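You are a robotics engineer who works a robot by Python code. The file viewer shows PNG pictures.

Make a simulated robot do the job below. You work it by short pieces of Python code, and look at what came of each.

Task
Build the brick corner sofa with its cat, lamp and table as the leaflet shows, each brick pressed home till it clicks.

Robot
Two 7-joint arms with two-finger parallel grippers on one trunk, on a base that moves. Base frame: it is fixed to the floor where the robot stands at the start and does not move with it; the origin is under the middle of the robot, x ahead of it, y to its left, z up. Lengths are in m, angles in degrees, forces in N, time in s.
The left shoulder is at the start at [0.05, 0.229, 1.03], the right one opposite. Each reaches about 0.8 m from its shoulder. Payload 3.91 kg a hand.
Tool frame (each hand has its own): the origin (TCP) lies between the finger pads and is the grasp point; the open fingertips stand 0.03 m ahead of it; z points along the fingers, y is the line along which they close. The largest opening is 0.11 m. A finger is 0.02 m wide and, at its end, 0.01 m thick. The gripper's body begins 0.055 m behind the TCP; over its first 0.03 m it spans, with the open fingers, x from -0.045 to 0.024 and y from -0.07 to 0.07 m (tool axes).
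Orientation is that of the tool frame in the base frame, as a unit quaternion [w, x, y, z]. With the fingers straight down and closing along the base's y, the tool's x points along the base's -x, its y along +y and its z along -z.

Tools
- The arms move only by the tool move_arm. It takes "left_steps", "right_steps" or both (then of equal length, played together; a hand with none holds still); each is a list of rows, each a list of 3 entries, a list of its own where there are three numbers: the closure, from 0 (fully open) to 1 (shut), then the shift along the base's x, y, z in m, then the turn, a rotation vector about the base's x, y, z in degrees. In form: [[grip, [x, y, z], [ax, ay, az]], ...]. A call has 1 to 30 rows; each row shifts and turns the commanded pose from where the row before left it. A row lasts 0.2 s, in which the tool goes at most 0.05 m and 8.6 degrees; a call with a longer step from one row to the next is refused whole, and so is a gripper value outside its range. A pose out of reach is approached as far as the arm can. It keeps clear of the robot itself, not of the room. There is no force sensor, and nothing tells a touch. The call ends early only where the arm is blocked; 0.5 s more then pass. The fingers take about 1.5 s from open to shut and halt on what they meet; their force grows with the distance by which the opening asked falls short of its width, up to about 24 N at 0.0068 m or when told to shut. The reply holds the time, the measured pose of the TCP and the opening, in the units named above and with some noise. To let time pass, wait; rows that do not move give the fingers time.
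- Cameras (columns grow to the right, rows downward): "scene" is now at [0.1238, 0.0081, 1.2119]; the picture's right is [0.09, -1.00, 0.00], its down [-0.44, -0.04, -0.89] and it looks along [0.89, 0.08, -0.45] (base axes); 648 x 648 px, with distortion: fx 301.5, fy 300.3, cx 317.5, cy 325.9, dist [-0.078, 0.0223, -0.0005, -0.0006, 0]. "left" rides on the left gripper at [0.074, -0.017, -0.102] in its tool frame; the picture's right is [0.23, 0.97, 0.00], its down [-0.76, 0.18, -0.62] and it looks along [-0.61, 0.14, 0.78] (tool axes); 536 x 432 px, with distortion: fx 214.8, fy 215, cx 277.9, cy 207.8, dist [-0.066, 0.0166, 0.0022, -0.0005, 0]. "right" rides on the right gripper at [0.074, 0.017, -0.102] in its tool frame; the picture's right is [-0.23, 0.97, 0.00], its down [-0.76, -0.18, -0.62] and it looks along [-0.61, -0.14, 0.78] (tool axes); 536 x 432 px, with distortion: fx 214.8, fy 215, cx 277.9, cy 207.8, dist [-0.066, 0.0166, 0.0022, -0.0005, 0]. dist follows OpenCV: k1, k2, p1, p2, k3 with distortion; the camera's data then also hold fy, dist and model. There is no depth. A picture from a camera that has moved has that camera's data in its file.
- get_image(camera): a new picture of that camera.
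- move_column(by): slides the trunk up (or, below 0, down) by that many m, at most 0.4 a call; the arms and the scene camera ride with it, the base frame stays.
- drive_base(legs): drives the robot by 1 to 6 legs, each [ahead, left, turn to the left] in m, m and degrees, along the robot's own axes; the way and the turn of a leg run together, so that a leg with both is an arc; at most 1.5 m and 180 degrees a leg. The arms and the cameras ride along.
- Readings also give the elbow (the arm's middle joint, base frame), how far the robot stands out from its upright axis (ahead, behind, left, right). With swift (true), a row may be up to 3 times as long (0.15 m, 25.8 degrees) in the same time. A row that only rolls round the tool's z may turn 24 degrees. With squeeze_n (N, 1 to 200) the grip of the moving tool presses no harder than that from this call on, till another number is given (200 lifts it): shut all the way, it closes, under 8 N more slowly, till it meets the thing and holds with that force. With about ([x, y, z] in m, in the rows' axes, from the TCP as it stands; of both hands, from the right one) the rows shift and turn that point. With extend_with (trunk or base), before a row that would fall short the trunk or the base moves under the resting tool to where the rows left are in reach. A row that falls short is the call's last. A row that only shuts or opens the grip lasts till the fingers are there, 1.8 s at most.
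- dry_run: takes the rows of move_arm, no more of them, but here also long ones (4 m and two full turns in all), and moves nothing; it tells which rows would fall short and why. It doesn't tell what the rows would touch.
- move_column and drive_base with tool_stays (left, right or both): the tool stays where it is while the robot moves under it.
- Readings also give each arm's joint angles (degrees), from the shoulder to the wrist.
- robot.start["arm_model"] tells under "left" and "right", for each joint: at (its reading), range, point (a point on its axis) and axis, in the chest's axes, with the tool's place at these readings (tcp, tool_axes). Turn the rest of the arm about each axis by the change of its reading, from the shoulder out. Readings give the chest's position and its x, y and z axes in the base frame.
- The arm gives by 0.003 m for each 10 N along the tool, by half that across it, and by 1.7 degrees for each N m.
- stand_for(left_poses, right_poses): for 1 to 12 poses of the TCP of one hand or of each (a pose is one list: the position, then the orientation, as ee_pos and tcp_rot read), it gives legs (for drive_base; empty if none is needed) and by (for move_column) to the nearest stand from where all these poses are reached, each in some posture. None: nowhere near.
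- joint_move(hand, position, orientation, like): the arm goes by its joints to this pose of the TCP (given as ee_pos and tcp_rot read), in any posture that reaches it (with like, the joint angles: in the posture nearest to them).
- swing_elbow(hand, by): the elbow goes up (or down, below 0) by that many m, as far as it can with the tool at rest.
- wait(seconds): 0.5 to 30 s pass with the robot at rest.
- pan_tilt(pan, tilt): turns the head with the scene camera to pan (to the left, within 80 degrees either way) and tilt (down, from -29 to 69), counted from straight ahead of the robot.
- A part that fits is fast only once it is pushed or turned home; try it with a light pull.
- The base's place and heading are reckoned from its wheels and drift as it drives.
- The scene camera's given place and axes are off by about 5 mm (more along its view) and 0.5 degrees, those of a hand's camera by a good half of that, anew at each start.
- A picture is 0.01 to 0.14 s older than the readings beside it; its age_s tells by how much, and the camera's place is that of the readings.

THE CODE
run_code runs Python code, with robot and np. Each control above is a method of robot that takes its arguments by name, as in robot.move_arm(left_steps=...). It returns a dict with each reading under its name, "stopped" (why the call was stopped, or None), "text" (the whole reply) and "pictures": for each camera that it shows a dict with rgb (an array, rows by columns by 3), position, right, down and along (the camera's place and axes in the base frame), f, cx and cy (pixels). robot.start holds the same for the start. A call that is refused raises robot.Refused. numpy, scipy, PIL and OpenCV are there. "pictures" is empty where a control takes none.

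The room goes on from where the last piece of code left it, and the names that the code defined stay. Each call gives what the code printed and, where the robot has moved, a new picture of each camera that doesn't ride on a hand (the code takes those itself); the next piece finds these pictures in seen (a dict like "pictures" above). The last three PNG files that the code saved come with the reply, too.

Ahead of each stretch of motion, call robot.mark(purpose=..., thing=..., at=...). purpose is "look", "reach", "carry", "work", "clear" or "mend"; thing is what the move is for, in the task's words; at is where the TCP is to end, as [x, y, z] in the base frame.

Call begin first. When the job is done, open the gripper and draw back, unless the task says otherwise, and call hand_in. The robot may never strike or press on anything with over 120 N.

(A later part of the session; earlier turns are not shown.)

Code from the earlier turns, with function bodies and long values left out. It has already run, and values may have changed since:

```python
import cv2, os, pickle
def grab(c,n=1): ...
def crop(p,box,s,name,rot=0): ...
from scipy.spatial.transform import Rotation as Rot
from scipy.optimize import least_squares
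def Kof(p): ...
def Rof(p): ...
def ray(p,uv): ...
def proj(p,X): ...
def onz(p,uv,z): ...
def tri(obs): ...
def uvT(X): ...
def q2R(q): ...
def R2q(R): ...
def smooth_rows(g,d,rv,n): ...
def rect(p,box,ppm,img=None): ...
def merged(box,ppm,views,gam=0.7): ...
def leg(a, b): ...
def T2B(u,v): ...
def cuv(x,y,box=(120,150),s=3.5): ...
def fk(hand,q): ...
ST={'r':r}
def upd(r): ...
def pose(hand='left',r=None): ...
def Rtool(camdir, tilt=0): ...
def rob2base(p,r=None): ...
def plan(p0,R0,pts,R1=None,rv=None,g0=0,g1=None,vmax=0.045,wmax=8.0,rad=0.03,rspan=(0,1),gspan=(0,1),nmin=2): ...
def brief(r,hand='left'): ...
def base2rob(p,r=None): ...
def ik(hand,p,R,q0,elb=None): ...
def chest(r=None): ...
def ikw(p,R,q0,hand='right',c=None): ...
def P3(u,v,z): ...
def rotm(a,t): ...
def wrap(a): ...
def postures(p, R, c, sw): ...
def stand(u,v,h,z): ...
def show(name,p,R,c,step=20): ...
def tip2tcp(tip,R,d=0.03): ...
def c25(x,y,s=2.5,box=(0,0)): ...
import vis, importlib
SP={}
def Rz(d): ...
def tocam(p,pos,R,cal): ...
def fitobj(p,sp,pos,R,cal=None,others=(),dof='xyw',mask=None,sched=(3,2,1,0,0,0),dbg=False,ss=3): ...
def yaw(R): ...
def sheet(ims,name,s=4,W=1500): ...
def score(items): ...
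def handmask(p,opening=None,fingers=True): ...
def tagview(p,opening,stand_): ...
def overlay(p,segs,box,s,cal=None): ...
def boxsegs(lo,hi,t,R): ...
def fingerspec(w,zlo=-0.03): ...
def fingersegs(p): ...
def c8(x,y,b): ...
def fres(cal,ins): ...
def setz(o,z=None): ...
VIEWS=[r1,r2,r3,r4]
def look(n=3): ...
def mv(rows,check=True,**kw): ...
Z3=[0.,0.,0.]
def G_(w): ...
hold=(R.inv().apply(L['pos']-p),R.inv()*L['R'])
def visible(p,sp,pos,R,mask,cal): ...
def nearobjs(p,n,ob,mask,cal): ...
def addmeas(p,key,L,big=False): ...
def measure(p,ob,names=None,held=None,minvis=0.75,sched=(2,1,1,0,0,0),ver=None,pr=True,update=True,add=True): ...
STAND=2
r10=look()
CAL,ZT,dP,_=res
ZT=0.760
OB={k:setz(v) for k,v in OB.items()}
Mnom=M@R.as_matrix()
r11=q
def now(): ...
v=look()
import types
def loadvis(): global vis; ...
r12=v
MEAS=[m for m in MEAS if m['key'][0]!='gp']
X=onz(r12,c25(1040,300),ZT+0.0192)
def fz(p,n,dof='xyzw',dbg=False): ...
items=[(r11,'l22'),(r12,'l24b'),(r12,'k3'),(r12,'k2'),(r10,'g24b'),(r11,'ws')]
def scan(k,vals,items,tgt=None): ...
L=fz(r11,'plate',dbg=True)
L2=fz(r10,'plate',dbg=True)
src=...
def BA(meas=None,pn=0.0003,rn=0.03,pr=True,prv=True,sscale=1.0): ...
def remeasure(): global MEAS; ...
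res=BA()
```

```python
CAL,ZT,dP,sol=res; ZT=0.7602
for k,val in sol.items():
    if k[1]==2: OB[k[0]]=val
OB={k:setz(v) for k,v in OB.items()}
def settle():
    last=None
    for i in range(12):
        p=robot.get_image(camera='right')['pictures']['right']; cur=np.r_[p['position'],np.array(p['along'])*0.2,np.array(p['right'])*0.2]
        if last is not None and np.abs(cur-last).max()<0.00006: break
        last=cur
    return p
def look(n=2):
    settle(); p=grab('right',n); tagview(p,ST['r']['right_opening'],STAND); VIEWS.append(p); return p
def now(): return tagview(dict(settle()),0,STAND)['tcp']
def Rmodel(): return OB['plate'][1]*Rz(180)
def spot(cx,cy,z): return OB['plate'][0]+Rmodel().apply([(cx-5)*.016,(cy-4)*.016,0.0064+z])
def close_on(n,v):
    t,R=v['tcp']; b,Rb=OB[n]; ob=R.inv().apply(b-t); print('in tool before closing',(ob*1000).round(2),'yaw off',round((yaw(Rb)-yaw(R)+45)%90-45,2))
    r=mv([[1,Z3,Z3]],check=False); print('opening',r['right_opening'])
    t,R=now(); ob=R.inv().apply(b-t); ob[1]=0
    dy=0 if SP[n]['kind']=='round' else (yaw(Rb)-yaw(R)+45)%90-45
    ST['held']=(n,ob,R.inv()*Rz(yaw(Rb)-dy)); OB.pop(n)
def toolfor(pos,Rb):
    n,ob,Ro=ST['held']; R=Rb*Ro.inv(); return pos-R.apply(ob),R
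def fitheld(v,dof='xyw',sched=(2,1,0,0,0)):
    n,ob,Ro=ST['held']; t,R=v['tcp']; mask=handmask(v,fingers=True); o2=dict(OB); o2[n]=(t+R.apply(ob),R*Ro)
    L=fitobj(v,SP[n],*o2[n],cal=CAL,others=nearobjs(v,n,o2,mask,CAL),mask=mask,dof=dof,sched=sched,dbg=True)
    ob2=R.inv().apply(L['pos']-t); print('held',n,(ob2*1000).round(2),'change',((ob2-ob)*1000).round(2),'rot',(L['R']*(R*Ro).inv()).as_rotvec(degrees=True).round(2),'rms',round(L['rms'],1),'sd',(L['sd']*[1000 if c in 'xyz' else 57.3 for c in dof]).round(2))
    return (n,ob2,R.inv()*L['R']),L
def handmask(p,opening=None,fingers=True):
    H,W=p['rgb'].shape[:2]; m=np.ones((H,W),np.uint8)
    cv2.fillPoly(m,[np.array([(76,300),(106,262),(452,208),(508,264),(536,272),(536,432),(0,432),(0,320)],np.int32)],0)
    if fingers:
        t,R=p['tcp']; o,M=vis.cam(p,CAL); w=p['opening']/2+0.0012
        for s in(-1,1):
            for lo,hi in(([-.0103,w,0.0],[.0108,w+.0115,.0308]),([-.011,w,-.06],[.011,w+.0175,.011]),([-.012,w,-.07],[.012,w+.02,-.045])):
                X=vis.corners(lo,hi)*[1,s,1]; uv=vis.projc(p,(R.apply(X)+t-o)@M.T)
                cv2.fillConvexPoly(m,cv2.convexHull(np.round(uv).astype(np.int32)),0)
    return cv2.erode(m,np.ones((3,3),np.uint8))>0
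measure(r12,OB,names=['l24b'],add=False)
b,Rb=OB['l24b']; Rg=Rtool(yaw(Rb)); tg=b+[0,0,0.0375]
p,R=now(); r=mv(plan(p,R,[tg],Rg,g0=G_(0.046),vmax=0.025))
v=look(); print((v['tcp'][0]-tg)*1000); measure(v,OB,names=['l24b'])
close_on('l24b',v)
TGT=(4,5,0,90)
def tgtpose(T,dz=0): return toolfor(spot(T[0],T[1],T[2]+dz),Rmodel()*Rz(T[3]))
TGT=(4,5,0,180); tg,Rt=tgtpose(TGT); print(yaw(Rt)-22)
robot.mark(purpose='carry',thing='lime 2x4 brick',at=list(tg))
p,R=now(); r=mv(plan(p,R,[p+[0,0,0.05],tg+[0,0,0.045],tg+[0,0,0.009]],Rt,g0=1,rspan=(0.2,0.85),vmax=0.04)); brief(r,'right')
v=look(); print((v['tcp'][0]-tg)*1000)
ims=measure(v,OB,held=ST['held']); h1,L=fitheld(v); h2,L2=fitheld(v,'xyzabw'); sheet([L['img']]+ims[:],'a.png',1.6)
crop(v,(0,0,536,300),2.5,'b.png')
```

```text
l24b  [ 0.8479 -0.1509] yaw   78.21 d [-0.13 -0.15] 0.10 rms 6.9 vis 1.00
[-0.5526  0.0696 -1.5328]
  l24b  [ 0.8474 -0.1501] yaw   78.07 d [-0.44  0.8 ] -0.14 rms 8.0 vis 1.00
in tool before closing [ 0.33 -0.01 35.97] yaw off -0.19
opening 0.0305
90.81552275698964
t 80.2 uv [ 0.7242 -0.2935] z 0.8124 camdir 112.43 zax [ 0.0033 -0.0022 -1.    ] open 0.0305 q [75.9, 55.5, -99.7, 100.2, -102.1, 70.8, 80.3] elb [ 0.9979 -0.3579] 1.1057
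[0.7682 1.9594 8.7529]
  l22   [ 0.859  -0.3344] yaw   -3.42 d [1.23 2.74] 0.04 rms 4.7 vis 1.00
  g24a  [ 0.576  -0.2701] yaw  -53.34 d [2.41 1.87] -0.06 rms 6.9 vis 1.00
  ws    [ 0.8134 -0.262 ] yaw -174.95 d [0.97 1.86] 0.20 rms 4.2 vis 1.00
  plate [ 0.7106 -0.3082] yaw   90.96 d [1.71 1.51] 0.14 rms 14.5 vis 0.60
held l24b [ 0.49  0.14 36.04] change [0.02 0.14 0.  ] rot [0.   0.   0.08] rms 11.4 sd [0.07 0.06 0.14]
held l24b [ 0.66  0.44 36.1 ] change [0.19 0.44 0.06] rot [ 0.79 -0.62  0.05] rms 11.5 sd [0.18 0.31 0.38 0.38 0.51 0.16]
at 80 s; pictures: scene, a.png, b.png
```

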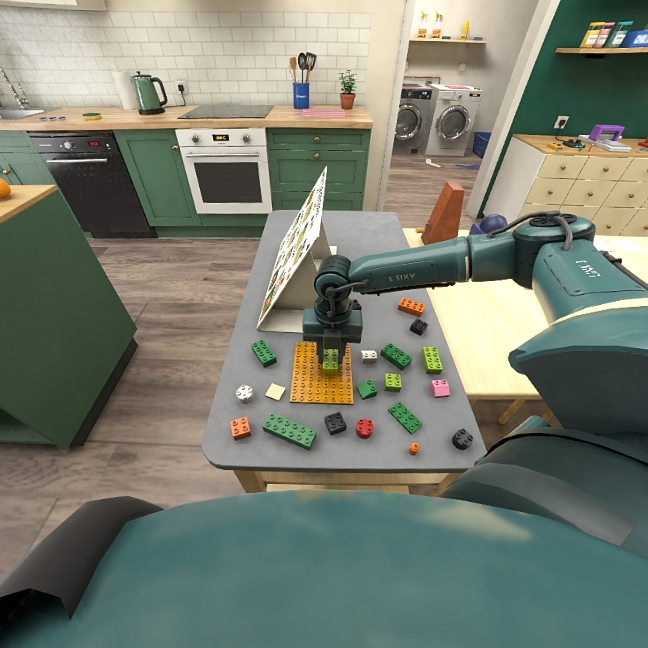

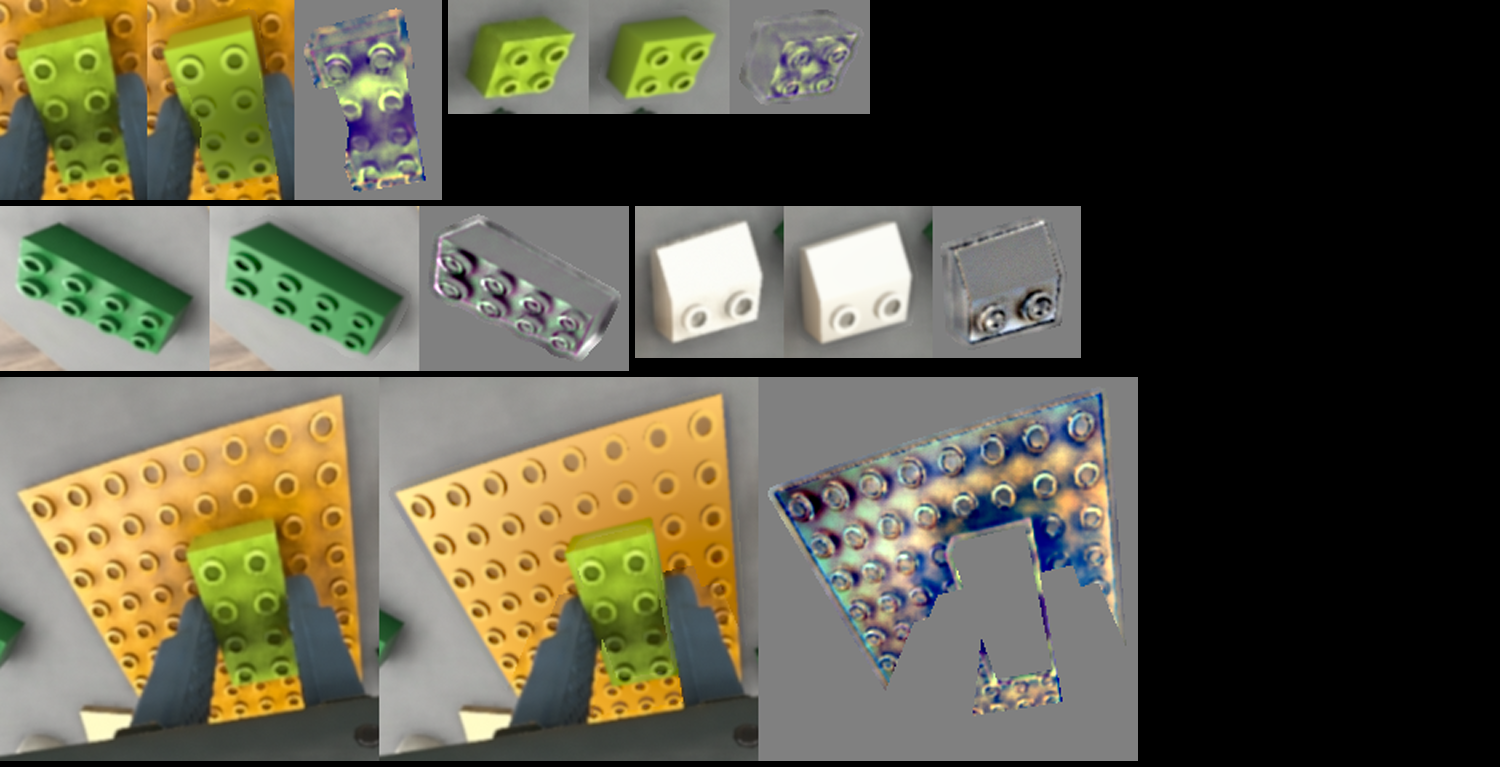

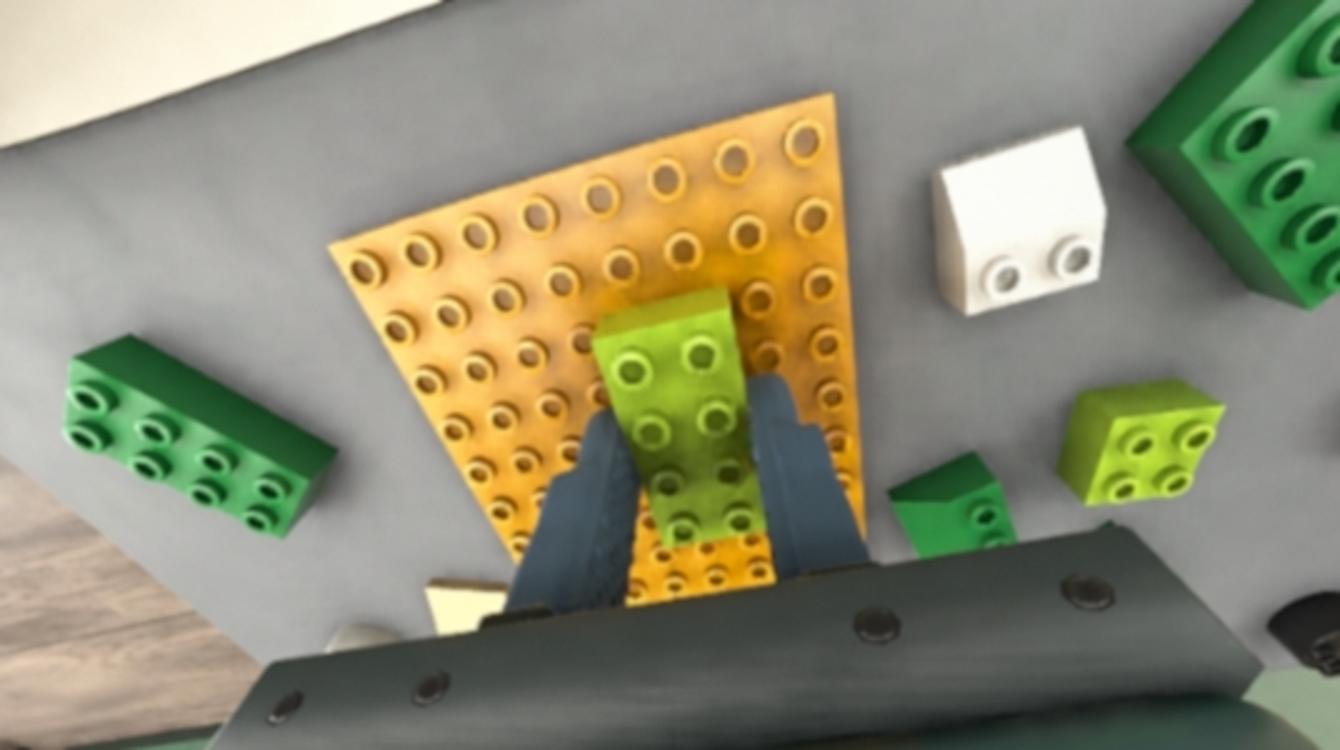

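```python
src=open('vis.py').read()
src=src.replace("""    pri=np.zeros((A.shape[1],3))
""","""    pri=np.zeros((A.shape[1],3)); uf=use.astype(np.float32); hs=G.get('hp',3.5)+1.5*extra; den=blur(uf,hs)[use][:,None]
    def hp(X):
        o=np.empty_like(X)
        for i in range(0,X.shape[1],128):
            B=np.zeros((h,w,X[:,i:i+128].shape[1]),np.float32); B[use]=X[:,i:i+128]
            o[:,i:i+128]=X[:,i:i+128]-0.9*blur(B,hs).reshape(h,w,-1)[use]/den
        return o
""")
src=src.replace("""    reg=np.r_[np.full(n,0.25),np.full(A.shape[1]-n,0.02)]
""","""    reg=np.r_[np.full(n,0.08),np.full(A.shape[1]-n,0.005)]; A0=A; A=hp(A); Y=hp(Y)
""")
src=src.replace("sig)[use].astype(np.float64)\n    J=(J","sig)[use].astype(np.float64); J=hp(J)\n    J=(J").replace("M[use]=A@C;","M[use]=A0@C;")
open('vis.py','w').write(src); loadvis()
def fitplate(v,dof='xyw',sched=(2,1,0,0,0),pr=True,radius=None,center=None):
    # the plate with all bricks already set on it moves as one body
    mask=handmask(v); parts=[('plate',OB['plate'])]; o,M=vis.cam(v,CAL); pos,R=OB['plate']
    oth=[(SP[n],*OB[n]) for n in OB if n!='plate' and np.linalg.norm(OB[n][0]-pos)<0.16]
    if ST.get('held'):
        n,ob,Ro=ST['held']; t,Rt=v['tcp']; oth.append((SP[n],t+Rt.apply(ob),Rt*Ro))
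    oth=[(s,*tocam(v,a,b,CAL)) for s,a,b in oth]; oth=[x for x in oth if x[2][2]>0.06]
    if radius:
        uv=vis.projc(v,M@(center-o)); rr=radius*v['f']/(M@(center-o))[2]; yy,xx=np.mgrid[:432,:536]; mask&=(xx-uv[0])**2+(yy-uv[1])**2<rr*rr
    B=np.array([{'x':np.r_[M[:,0],0,0,0],'y':np.r_[M[:,1],0,0,0],'z':np.r_[M[:,2],0,0,0],'a':np.r_[0,0,0,M[:,0]],'b':np.r_[0,0,0,M[:,1]],'w':np.r_[0,0,0,M[:,2]]}[c] for c in dof]).T
    lam=np.diag([1/0.01**2 if c in 'xyz' else 1/0.1**2 for c in dof])
    for it,e in enumerate(sched):
        objs=[(SP['plate'],*tocam(v,pos,R,CAL))]+[(SP[n],*tocam(v,*built(T,pos,R),CAL)) for n,T in BUILT.items()]
        rois=np.array([vis.roi_of(v,*x,8+2*e) for x in objs]); roi=np.r_[rois[:,:2].min(0),rois[:,2:].max(0)]; roi[3]=min(roi[3],275)
        L=vis.linearise(v,objs+oth,list(range(len(objs))),roi,ss=2 if e else 3,mask=mask,band=4+2*e,extra=e,dbg=it==len(sched)-1)
        Hh=B.T@L['H']@B+lam; d=B@np.linalg.solve(Hh,B.T@L['g']); pos=pos+M.T@d[:3]; R=Rot.from_rotvec(M.T@d[3:])*R
    L.update(pos=pos,R=R,Rc=objs[0][1],tc=objs[0][2],sd=np.sqrt(np.diag(np.linalg.inv(Hh)))*[1000 if c in 'xyz' else 57.3 for c in dof])
    if pr: print('plate',(uvT(pos)*1000).round(2),'z',round(pos[2]*1000,2),'yaw',round(yaw(R)-22,2),'up',R.as_matrix()[:2,2].round(4),'rms',round(L['rms'],1),'sd',L['sd'].round(2))
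    return L
BUILT={}
def built(T,pos=None,R=None):
    if pos is None: pos,R=OB['plate']
    Rm=R*Rz(180); return pos+Rm.apply([(T[0]-5)*.016,(T[1]-4)*.016,0.0064+T[2]]),Rm*Rz(T[3])
OB['gs']=setz(OB['gs'])
for kw in (dict(),dict(dof='xyzw'),dict(dof='xyzabw'),dict(radius=0.05,center=spot(4,5,0))):
    L=fitplate(v,**kw)
L=fitplate(v); OB['plate']=(L['pos'],L['R'])
ST['held'],Lh=fitheld(v); _=fitheld(v,'xyzw')
def err(v,T):
    n,ob,Ro=ST['held']; t,R=v['tcp']; b,Rb=built(T); e=Rmodel().inv().apply(t+R.apply(ob)-b)*1000; w=Rmodel().inv().apply((R*Ro*Rb.inv()).as_rotvec(degrees=True))
    print('brick - target (model X,Y,Z mm)',e.round(2),'rot',w.round(2)); return e,w
err(v,TGT)
tg,Rt=tgtpose(TGT,0.005); p,R=v['tcp']
r=mv([[1,list(tg-p),list((Rt*R.inv()).as_rotvec(degrees=True))]],check=False)
v=look(); print('reported vs wanted',(v['tcp'][0]-tg)*1000)
L=fitplate(v); OB['plate']=(L['pos'],L['R']); ST['held'],Lh=fitheld(v); err(v,TGT)
sheet([L['img'],Lh['img']],'a.png',2)
```

```text
plate [ 710.57 -308.14] z 760.2 yaw 90.95 up [ 0. -0.] rms 7.8 sd [0.01 0.01 0.01]
plate [ 710.39 -308.29] z 759.53 yaw 90.95 up [ 0. -0.] rms 7.2 sd [0.01 0.01 0.02 0.01]
plate [ 710.41 -308.28] z 759.61 yaw 90.97 up [-0.0029 -0.0008] rms 7.2 sd [0.01 0.01 0.03 0.03 0.03 0.01]
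plate [ 710.41 -308.06] z 760.2 yaw 90.92 up [ 0. -0.] rms 7.3 sd [0.04 0.03 0.04]
plate [ 710.57 -308.14] z 760.2 yaw 90.95 up [ 0. -0.] rms 7.8 sd [0.01 0.01 0.01]
held l24b [ 0.45  0.05 36.04] change [-0.02  0.05  0.  ] rot [-0.   -0.   -0.04] rms 6.2 sd [0.03 0.03 0.07]
held l24b [ 0.36  0.02 36.21] change [-0.1  -0.02  0.18] rot [-0.   -0.   -0.01] rms 6.2 sd [0.03 0.08 0.14 0.07]
brick - target (model X,Y,Z mm) [0.28 0.12 8.75] rot [ 0.4  -0.37 -0.49]
reported vs wanted [-0.2706 -0.7662 -0.5864]
plate [ 709.77 -308.4 ] z 760.2 yaw 90.87 up [ 0. -0.] rms 8.8 sd [0.01 0.01 0.01]
held l24b [ 0.45  0.04 36.04] change [-0. -0. -0.] rot [ 0. -0.  0.] rms 6.6 sd [0.03 0.03 0.07]
brick - target (model X,Y,Z mm) [0.31 0.07 4.41] rot [-0.26  0.05  0.  ]
at 81 s; pictures: scene, a.png
```

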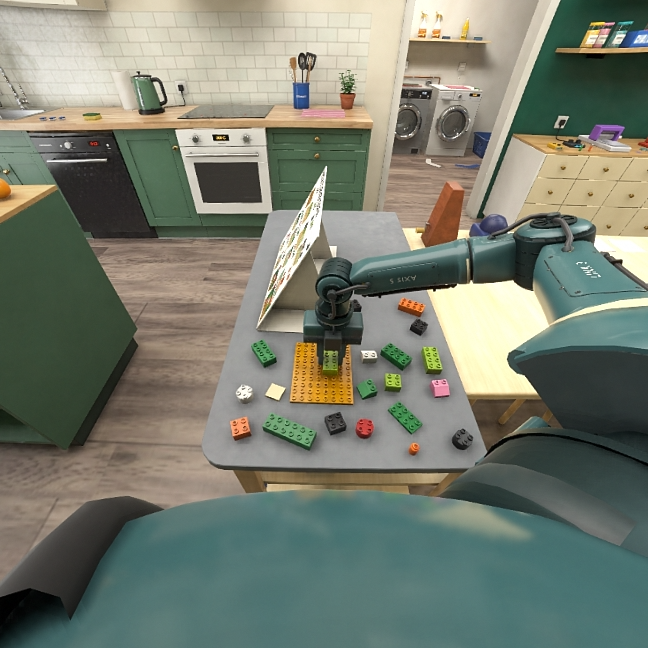

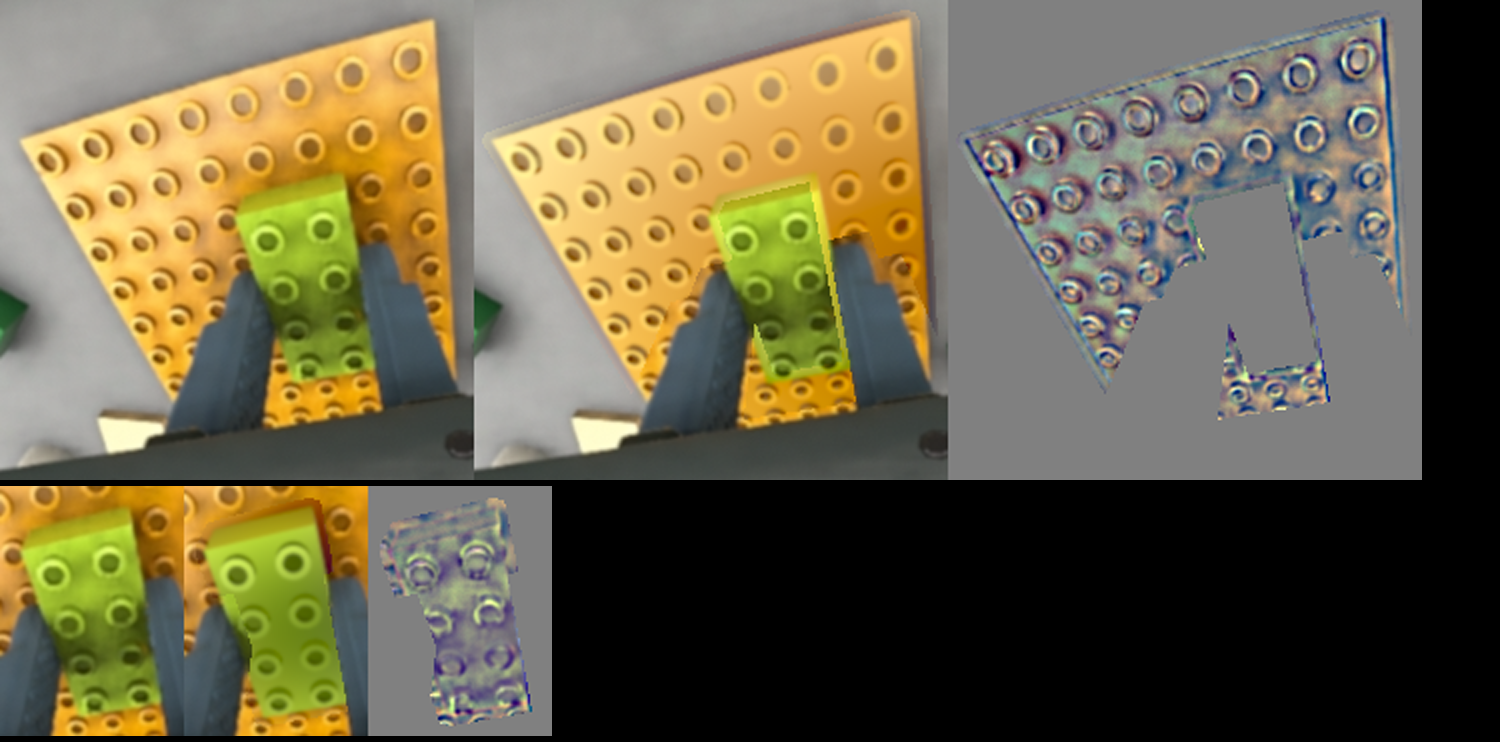

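```python
def state(T,pr=True,hdof='xyzw',sched=(1,0,0)):
    v=look(); keep=OB['plate']
    L=fitplate(v,'xyzw',sched=sched,pr=pr); OB['plate']=(L['pos'],L['R'])
    ST['held'],Lh=fitheld(v,hdof,sched=sched); e,w=err(v,T); ST['v']=v; ST['ims']=[L['img'],Lh['img']]
    print('   reported z',round(v['tcp'][0][2]*1000,2),'cmd z',round(ST.get('cz',0)*1000,2)); return e,w
robot.mark(purpose='work',thing='lime 2x4 brick',at=list(tgtpose(TGT)[0]))
L=fitplate(v,'xyzw'); OB['plate']=(L['pos'],L['R']); ST['held'],Lh=fitheld(v,'xyzw'); e,w=err(v,TGT)
ST['cz']=v['tcp'][0][2]
def push(dz,dxy=(0,0),g=1):
    d=Rmodel().apply([dxy[0]/1000,dxy[1]/1000,dz/1000]); ST['cz']+=dz/1000
    return mv([[g,[float(x) for x in d],Z3]],check=False)
push(-4,(-e[0],-e[1])); e,w=state(TGT)
push(-3); e,w=state(TGT)
crop(ST['v'],(100,30,450,280),3.5,'a.png')
```

```text
plate [ 709.41 -308.63] z 759.08 yaw 90.88 up [ 0. -0.] rms 7.6 sd [0.01 0.01 0.02 0.01]
held l24b [ 0.36 -0.   36.23] change [-0.09 -0.05  0.2 ] rot [ 0.    0.   -0.03] rms 6.6 sd [0.03 0.08 0.15 0.07]
brick - target (model X,Y,Z mm) [0.17 0.39 5.33] rot [-0.26  0.05 -0.03]
plate [ 708.83 -309.68] z 759.98 yaw 90.89 up [ 0. -0.] rms 8.1 sd [0.01 0.01 0.02 0.01]
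held l24b [ 0.34  0.03 36.26] change [-0.02  0.03  0.03] rot [-0.    0.   -0.02] rms 6.5 sd [0.04 0.09 0.16 0.08]
brick - target (model X,Y,Z mm) [ 0.03 -0.    3.37] rot [-0.18  0.14  0.02]
   reported z 806.0 cmd z 803.05
plate [ 708.84 -309.71] z 759.99 yaw 90.88 up [ 0. -0.] rms 7.2 sd [0.01 0.01 0.02 0.01]
held l24b [ 0.34 -0.   36.27] change [ 0.   -0.03  0.01] rot [-0.    0.   -0.05] rms 6.1 sd [0.03 0.08 0.15 0.07]
brick - target (model X,Y,Z mm) [-0.02 -0.03  3.19] rot [-0.16  0.19 -0.01]
   reported z 805.84 cmd z 800.05
at 82 s; pictures: scene, a.png
```

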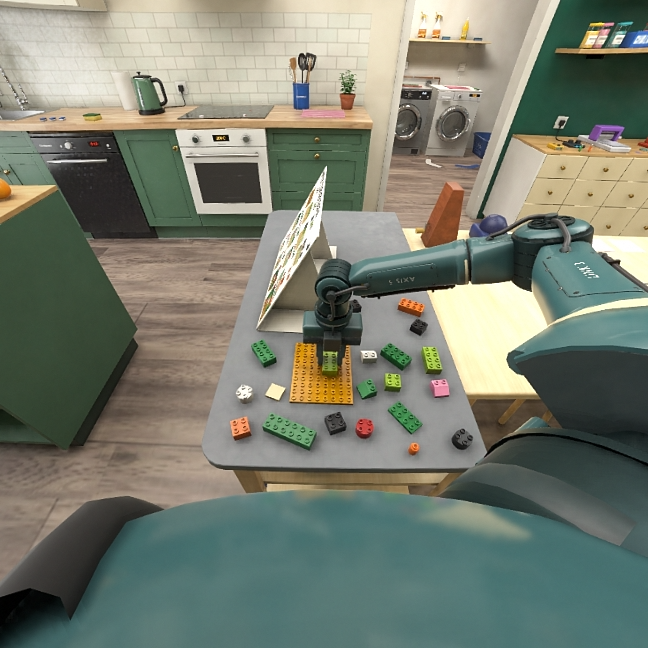

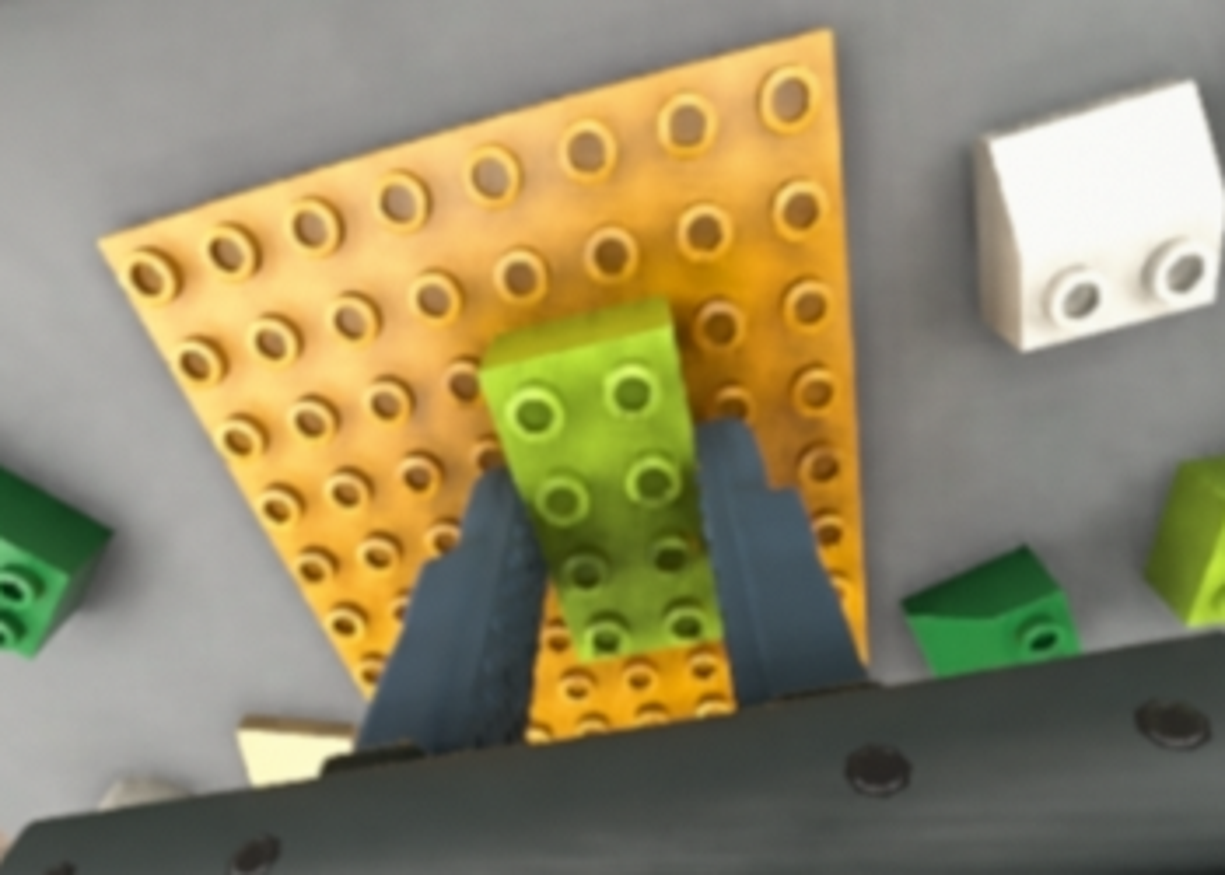

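```python
for i in range(3):
    push(-2.5); e,w=state(TGT)
    if e[2]<1 or ST['held'][1][2]<0.0352: break
crop(ST['v'],(100,30,450,280),3.5,'a.png')
```

```text
plate [ 708.8  -309.73] z 759.9 yaw 90.88 up [ 0. -0.] rms 6.9 sd [0.01 0.01 0.02 0.01]
held l24b [ 0.3   0.02 36.36] change [-0.04  0.02  0.09] rot [-0.    0.   -0.02] rms 5.8 sd [0.03 0.09 0.16 0.07]
brick - target (model X,Y,Z mm) [ 0.   -0.02  2.95] rot [-0.13  0.21 -0.04]
   reported z 805.61 cmd z 797.55
plate [ 708.76 -309.73] z 759.89 yaw 90.89 up [ 0. -0.] rms 7.0 sd [0.01 0.01 0.02 0.01]
held l24b [ 0.32  0.   36.32] change [ 0.02 -0.02 -0.04] rot [ 0.    0.   -0.01] rms 5.7 sd [0.03 0.09 0.16 0.07]
brick - target (model X,Y,Z mm) [-0.02 -0.06  2.85] rot [-0.09  0.23 -0.06]
   reported z 805.47 cmd z 795.05
plate [ 708.65 -309.98] z 760.12 yaw 90.89 up [ 0. -0.] rms 7.4 sd [0.01 0.01 0.02 0.01]
held l24b [ 0.36 -0.02 36.25] change [ 0.04 -0.02 -0.07] rot [-0.   -0.    0.03] rms 6.3 sd [0.03 0.09 0.16 0.07]
brick - target (model X,Y,Z mm) [-0.11 -0.08  0.09] rot [-0.06  0.16 -0.01]
   reported z 802.85 cmd z 792.55
at 83 s; pictures: scene, a.png
```

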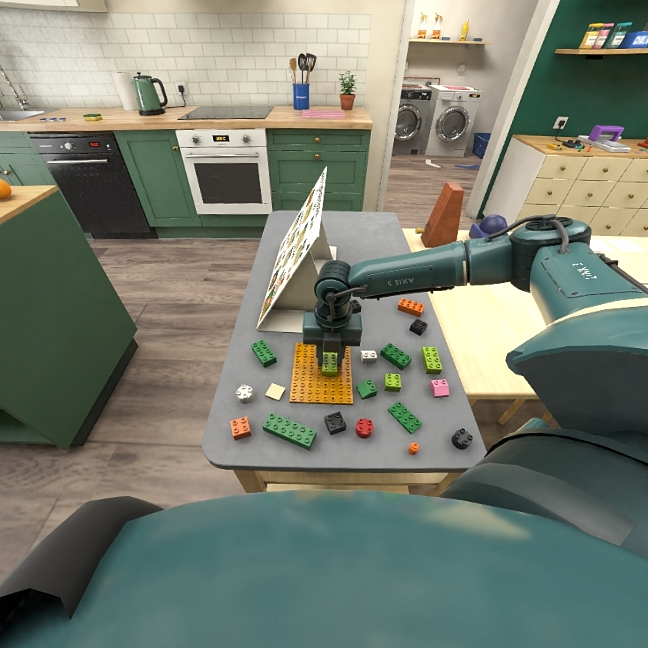

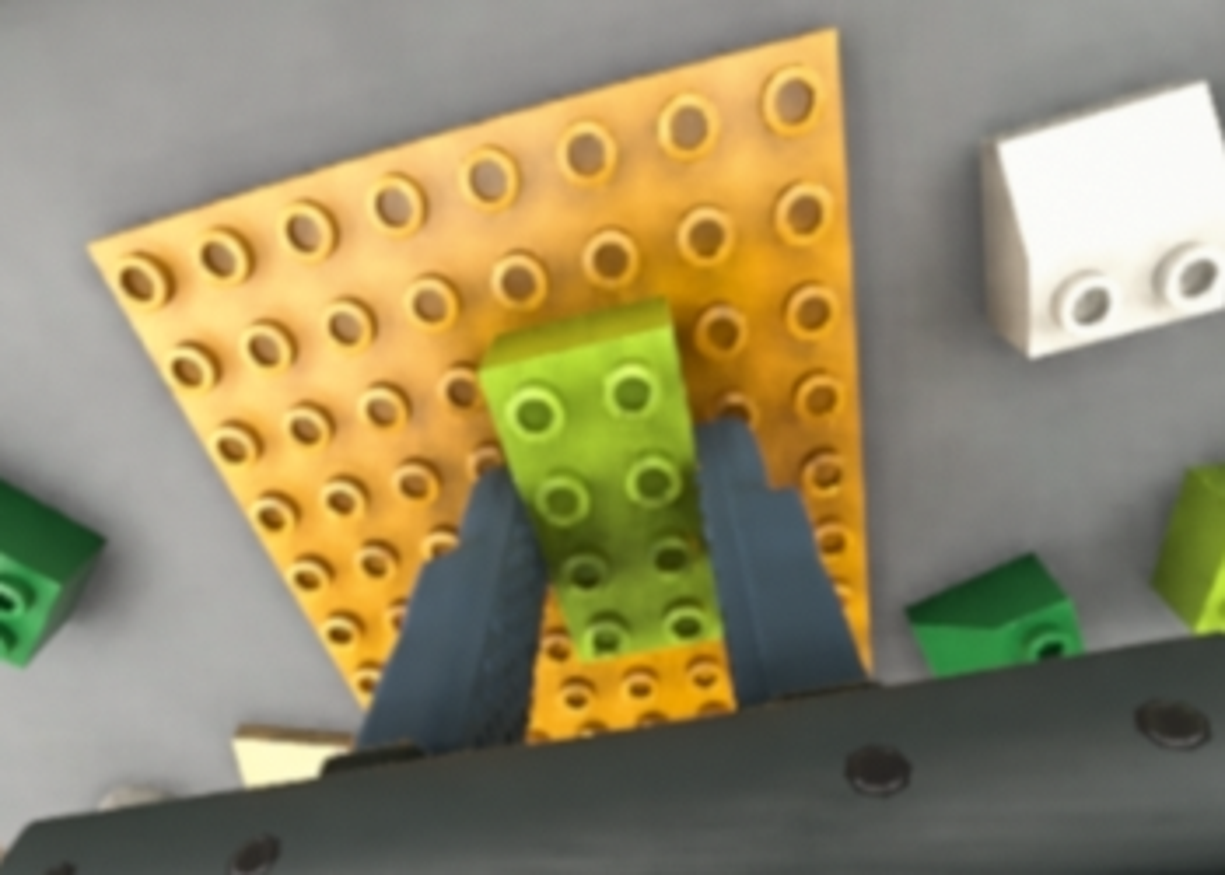

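```python
push(12.5); e,w=state(TGT); brief(ST['r'],'right')
```

```text
plate [ 709.01 -309.93] z 762.71 yaw 90.9 up [ 0. -0.] rms 10.6 sd [0.02 0.02 0.03 0.01]
held l24b [ 0.54  0.03 35.9 ] change [ 0.18  0.05 -0.35] rot [-0.    0.   -0.03] rms 6.4 sd [0.04 0.1  0.19 0.09]
brick - target (model X,Y,Z mm) [-0.61 -0.03  1.9 ] rot [-0.19  0.07 -0.05]
   reported z 806.9 cmd z 805.05
t 83.9 uv [ 0.7247 -0.2946] z 0.8073 camdir 112.84 zax [-0.0094  0.0039 -0.9999] open 0.0305 q [75.0, 55.5, -99.6, 100.2, -103.2, 69.7, 80.1] elb [ 0.9979 -0.3562] 1.1038
at 84 s; pictures: scene
```

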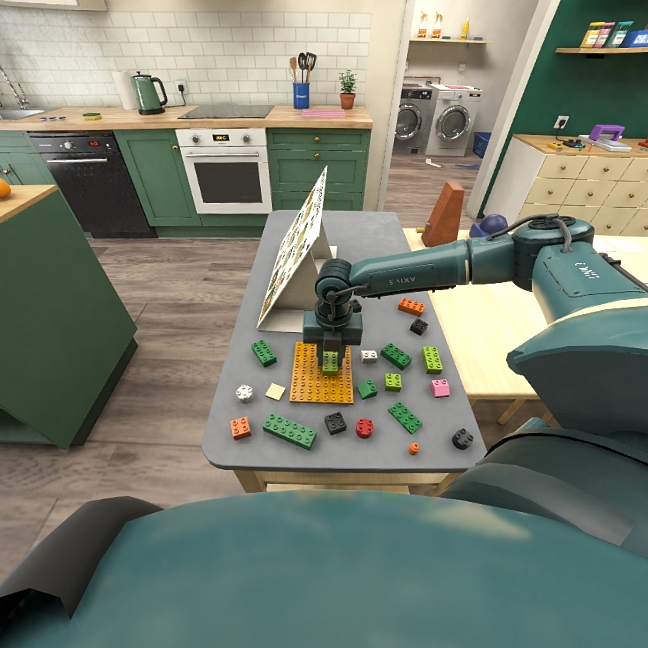

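```python
v=ST['v']
L=fitplate(v,'xyzabw',sched=(2,1,1,0,0,0,0)); OB['plate']=(L['pos'],L['R']); ST['held'],Lh=fitheld(v,'xyzw',sched=(1,0,0,0,0)); err(v,TGT)
measure(v,dict(OB),names=['ws','l22','g24a'],add=False)
crop(v,(100,30,450,280),3.5,'a.png'); crop(grab('scene',2),(270,310,400,420),8,'b.png')
```

```text
plate [ 708.96 -309.62] z 764.3 yaw 90.89 up [-0.0007  0.0025] rms 7.3 sd [0.01 0.01 0.03 0.03 0.03 0.01]
held l24b [ 0.37 -0.02 36.22] change [-0.17 -0.05  0.32] rot [-0.    0.    0.07] rms 6.2 sd [0.04 0.1  0.17 0.08]
brick - target (model X,Y,Z mm) [-0.11 -0.05  0.02] rot [-0.17  0.22  0.02]
  ws    [ 0.8131 -0.2629] yaw -174.70 d [-0.29 -0.97] 0.25 rms 3.5 vis 1.00
  l22   [ 0.8592 -0.3362] yaw   -3.49 d [ 0.16 -1.78] -0.07 rms 3.8 vis 1.00
  g24a  [ 0.5732 -0.2711] yaw  -53.34 d [-2.78 -1.05] -0.01 rms 4.9 vis 1.00
at 84 s; pictures: a.png, b.png
```

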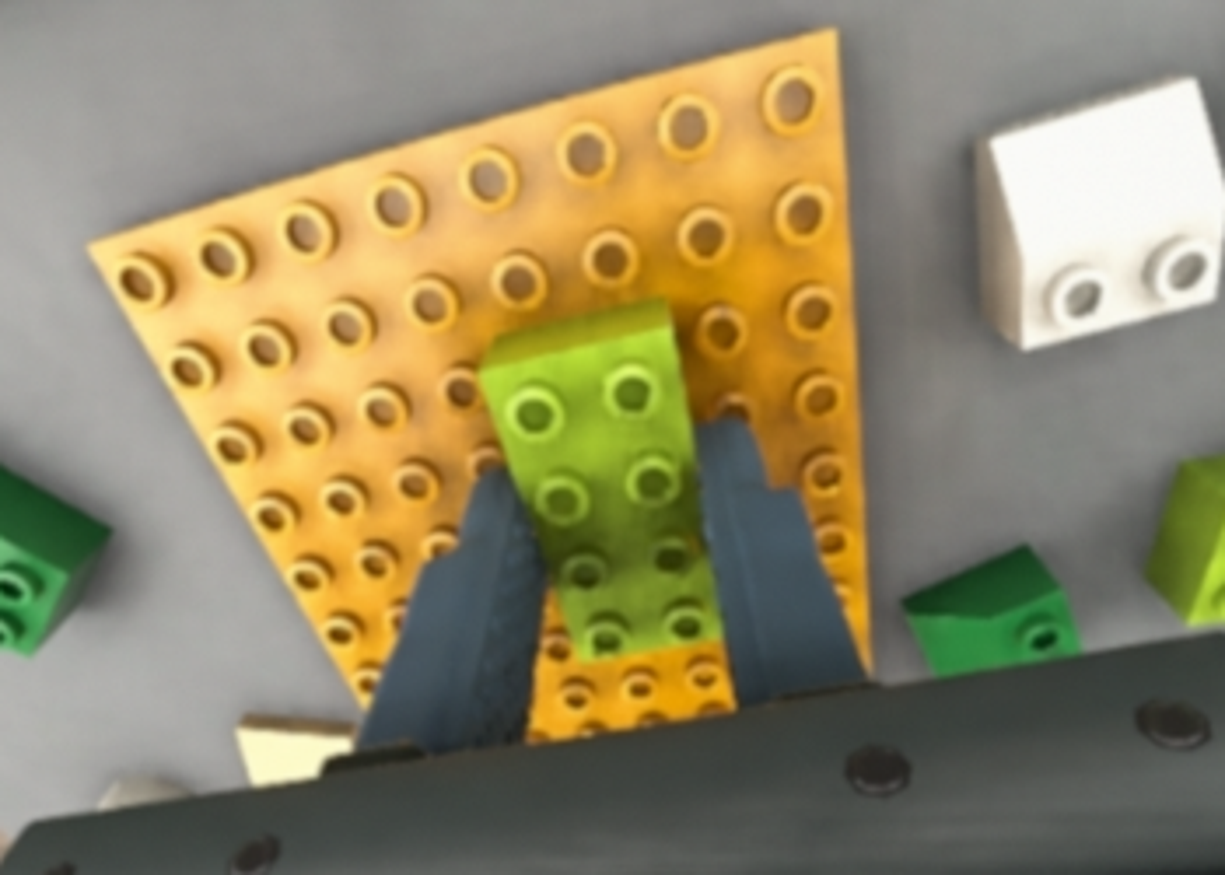

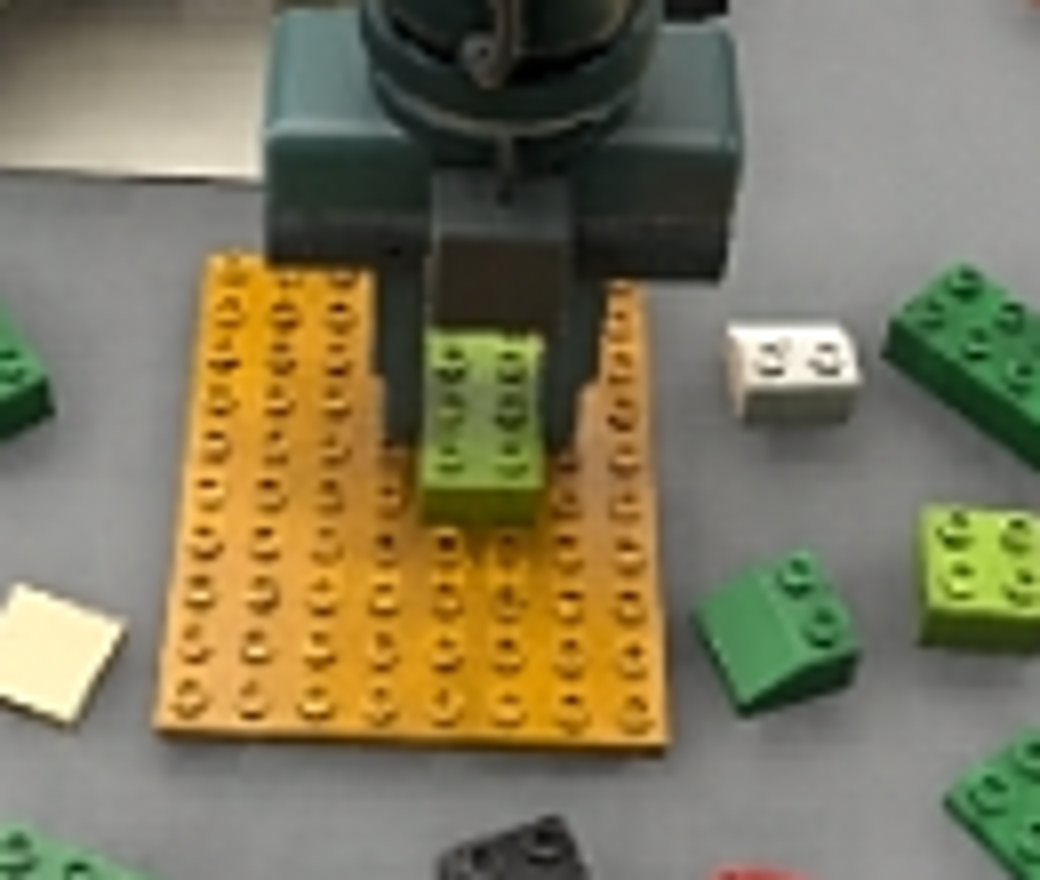

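```python
def onzc(p,uv,z):
    o,M=vis.cam(p,CAL); q=dict(p,position=o,right=M[0],down=M[1],along=M[2]); return onz(q,uv,z)
a=onzc(r12,c25(485,570),0.763); b=onzc(r12,c25(215,666),0.763); c_=onzc(r12,c25(2,38),0.763); print(uvT(a),uvT(b),uvT(c_),uvT(onzc(r11,c25(235,541),0.763)))
sc=grab('scene',2); crop(sc,(240,150,360,345),6,'a.png')
print('scene: base corners',uvT(onz(sc,(333.5,333),0.763)),uvT(onz(sc,(257.5,329),0.763)))
d=ray(sc,(326.5,165.5)); o=sc['position']
for vv in (-0.197,-0.19): t=(vv-uvT(o)[1])/uvT(d)[1]; X=o+t*d; print(uvT(X),X[2])
r=mv([[1,[0,0,-0.0042],Z3],[G_(0.043),Z3,Z3]],check=False)
n=ST['held'][0]; BUILT[n]=TGT; ST['held']=None; OB['plate']=(np.r_[OB['plate'][0][:2],ZT],Rz(yaw(OB['plate'][1])))
v=look(); L=fitplate(v,'xyzw',sched=(2,1,0,0,0)); brief(r,'right')
```

```text
[ 0.7287 -0.1962] [ 0.5454 -0.1921] [ 0.7362 -0.0063] [ 0.7352 -0.1986]
scene: base corners [ 0.722  -0.1834] [ 0.5291 -0.18  ]
[ 0.697 -0.197] 1.1590526869266982
[ 0.6968 -0.19  ] 1.1570034933090159
plate [ 708.58 -311.26] z 761.43 yaw 90.79 up [-0.  0.] rms 7.4 sd [0.01 0.01 0.02 0.01]
t 84.5 uv [ 0.7245 -0.2942] z 0.803 camdir 112.84 zax [-0.0094  0.0039 -0.9999] open 0.0426 q [74.6, 55.3, -99.7, 99.9, -103.5, 69.3, 80.1] elb [ 0.9989 -0.3609] 1.0996
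at 85 s; pictures: scene, a.png
```

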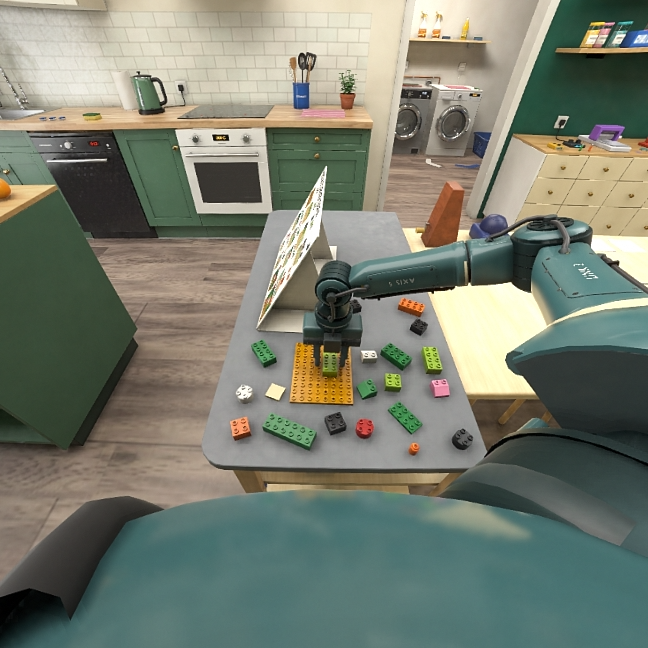

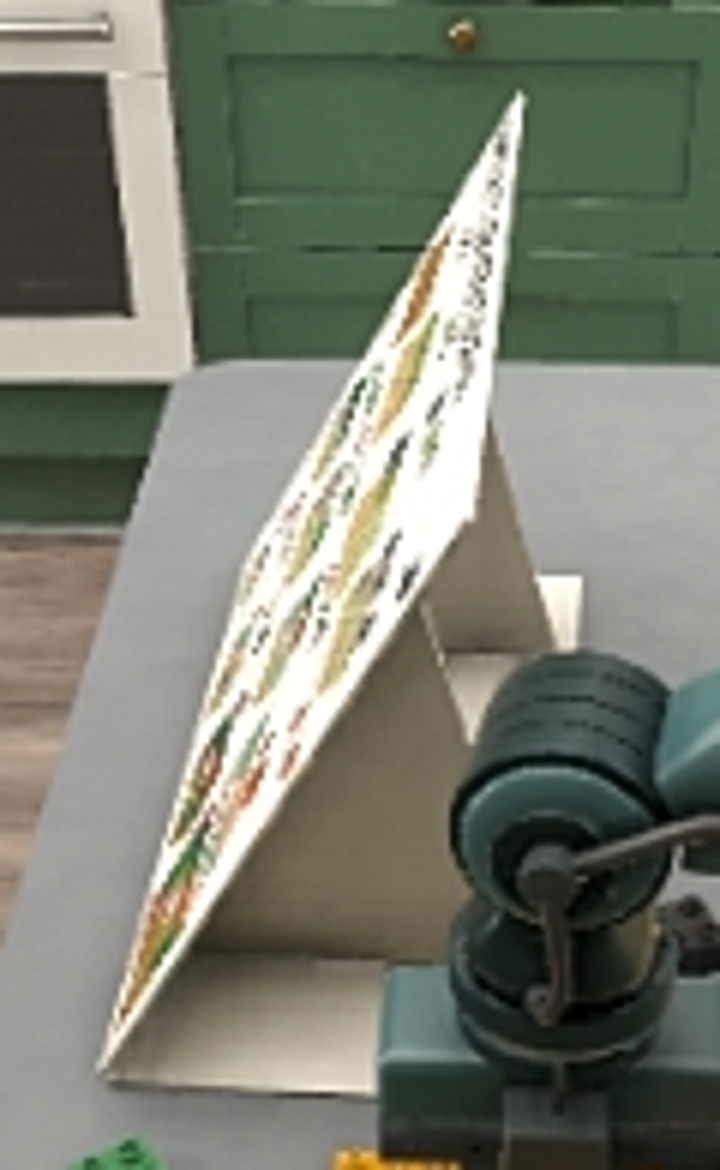

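```python
def grid(lo,hi,s):
    ax=[np.linspace(a,b,max(2,int(np.ceil((b-a)/s))+1)) for a,b in zip(lo,hi)]; return np.array(np.meshgrid(*ax)).reshape(3,-1).T
from scipy.spatial import cKDTree
_l=[P3(0.542+0.153*t,v_,0.762+0.27*t) for t in np.linspace(0,1,62) for v_ in np.arange(-0.197,0.25,0.005)]
for v_ in(-0.112,0.15):
    _l+=[P3(0.555+0.16*a+0.105*b,v_,0.762+0.205*b) for a in np.linspace(0,1,35) for b in np.linspace(0,1,40) if a+b<=1]
LEAF=cKDTree(np.array(_l))
BODY=np.r_[grid([-.024,-.072,-.115],[.024,.072,-.055],0.008),grid([-.045,-.02,-.115],[-.024,.02,-.055],0.008)]
SPH=[((0.088,0.02,-0.115),0.036),((0.05,0.012,-0.14),0.028),((0,0,-0.135),0.043),((0,0,-0.19),0.06)]
def leafgap(p,R):
    d=[LEAF.query(R.apply(BODY)+p)[0].min()]+[LEAF.query(R.apply(c)+p)[0]-r_ for c,r_ in SPH]; return min(d),int(np.argmin(d))
def sdist(n,pos,Rb,X):
    sp=SP[n]; Xl=Rb.inv().apply(X-pos); nx,ny=sp['n']; h=sp.get('h',0.0192); a,b=nx*.008-.00025,ny*.008-.00025
    if sp['kind']=='round': q=np.c_[np.hypot(Xl[:,0],Xl[:,1])-a,np.abs(Xl[:,2]-h/2)-h/2]
    else: q=np.abs(Xl-[0,0,h/2])-[a,b,h/2]
    d=np.linalg.norm(np.maximum(q,0),axis=1)+np.minimum(q.max(1),0)
    if sp['kind']!='tile':
        cx=(np.clip(np.floor(Xl[:,0]/.016+nx/2),0,nx-1)+.5-nx/2)*.016; cy=(np.clip(np.floor(Xl[:,1]/.016+ny/2),1 if sp['kind']=='slope' else 0,ny-1)+.5-ny/2)*.016
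        q=np.c_[np.hypot(Xl[:,0]-cx,Xl[:,1]-cy)-.0048,np.abs(Xl[:,2]-h-.0019)-.0019]; d=np.minimum(d,np.linalg.norm(np.maximum(q,0),axis=1)+np.minimum(q.max(1),0))
    return d.min()
def allobs(): return {**OB,**{n:built(T) for n,T in BUILT.items()}}
def fingerpts(op):
    w=op/2; X=np.r_[grid([-.01,w,.01],[.01,w+.0125,.03],0.0034),grid([-.011,w,-.03],[.011,w+.0185,.011],0.005)]; return np.r_[X,X*[1,-1,1]]
def gaps(p,R,op,skip=(),held=False):
    X=R.apply(fingerpts(op))+p
    if held and ST.get('held'):
        n,ob,Ro=ST['held']; nx,ny=SP[n]['n']; X=np.r_[X,(R*Ro).apply(grid([-nx*.008,-ny*.008,0],[nx*.008,ny*.008,0.001],0.006))+p+R.apply(ob)]
    g={n:sdist(n,*o,X) for n,o in allobs().items() if n not in skip and np.linalg.norm(o[0][:2]-p[:2])<0.2}
    g['table']=X[:,2].min()-ZT
    return sorted(((round(float(d)*1000,1),n) for n,d in g.items()))[:3]
def checkrows(rows,p,R,op=None,skip=(),held=False):
    worst=[];lg=[]
    for i,(g,d,w) in enumerate(rows):
        for k in range(2):
            p=p+np.array(d)/2; R=Rot.from_rotvec(np.radians(w)/2)*R
            worst.append((*gaps(p,R,op or 0.11*(1-g),skip,held)[0],i)); lg.append((*leafgap(p,R),i))
    print('rows',len(rows),'least gap',min(worst),'leaflet',np.round(min(lg),3)); 
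    if min(worst)[0]<1.0 or min(lg)[0]<0.008: raise RuntimeError('too close: %s'%worst)
def grasp_pose(n,camdir,ht=0.0075,tilt=0,off=(0,0)):
    b,Rb=OB[n]; R=Rtool(camdir,tilt); return tip2tcp(b+Rb.apply([off[0],off[1],ht]),R),R
def nearest_dir(n,want,step=90,base=0):
    a=yaw(OB[n][1])+base; return a+step*round((want+22-a)/step)
def go_pick(n,thing,camdir,ht=0.0075,tilt=0,off=(0,0),op=0.046,up=0.05,pre=0.0,via=(),rspan=(0.2,0.85),zc=None):
    tg,Rg=grasp_pose(n,camdir,ht,tilt,off); p,R=now(); print('fingers at grasp',gaps(tg,Rg,op,skip=(n,)),'leaflet',leafgap(tg,Rg))
    zc=zc or max(p[2]+up,tg[2]+0.05); z1=zc if np.linalg.norm((tg-p)[:2])<0.12 else max(tg[2]+0.055,zc-0.02)
    rows=plan(p,R,[np.r_[p[:2],zc],*via,np.r_[tg[:2],z1],tg+[0,0,pre]],Rg,g0=ST['g'],g1=G_(op),rspan=rspan,gspan=(0.25,0.6),vmax=0.04,rad=0.025)
    checkrows(rows,p,R); robot.mark(purpose='reach',thing=thing,at=[float(x) for x in tg])
    r=mv(rows); v=look(); brief(r,'right'); print('landed',((v['tcp'][0]-tg)*1000).round(2)); ST['v']=v
    ST['ims']=measure(v,OB,names=[n],sched=(3,2,1,1,0,0,0),minvis=0.5); return v
go_pick('l24a','lime 2x4 brick',nearest_dir('l24a',90,180))
crop(ST['v'],(0,0,536,300),2.5,'a.png')
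```

```text
fingers at grasp [(7.5, 'table'), (8.0, 'g24b'), (47.4, 'pink')] leaflet (0.21165954642535623, 4)
rows 10 least gap (5.1, 'l24b', 0) leaflet [0.045 4.    1.   ]
t 86.9 uv [ 0.9543 -0.2688] z 0.7946 camdir 111.92 zax [-0.0067 -0.0027 -1.    ] open 0.0456 q [68.4, 87.0, -99.5, 100.7, -97.4, 59.5, 49.1] elb [ 1.1389 -0.451 ] 1.1403
landed [ 2.61  2.13 -2.25]
  l24a  [ 0.9539 -0.2707] yaw   88.58 d [ 0.79 -1.52] -1.16 rms 9.7 vis 0.92
at 87 s; pictures: scene, a.png
```

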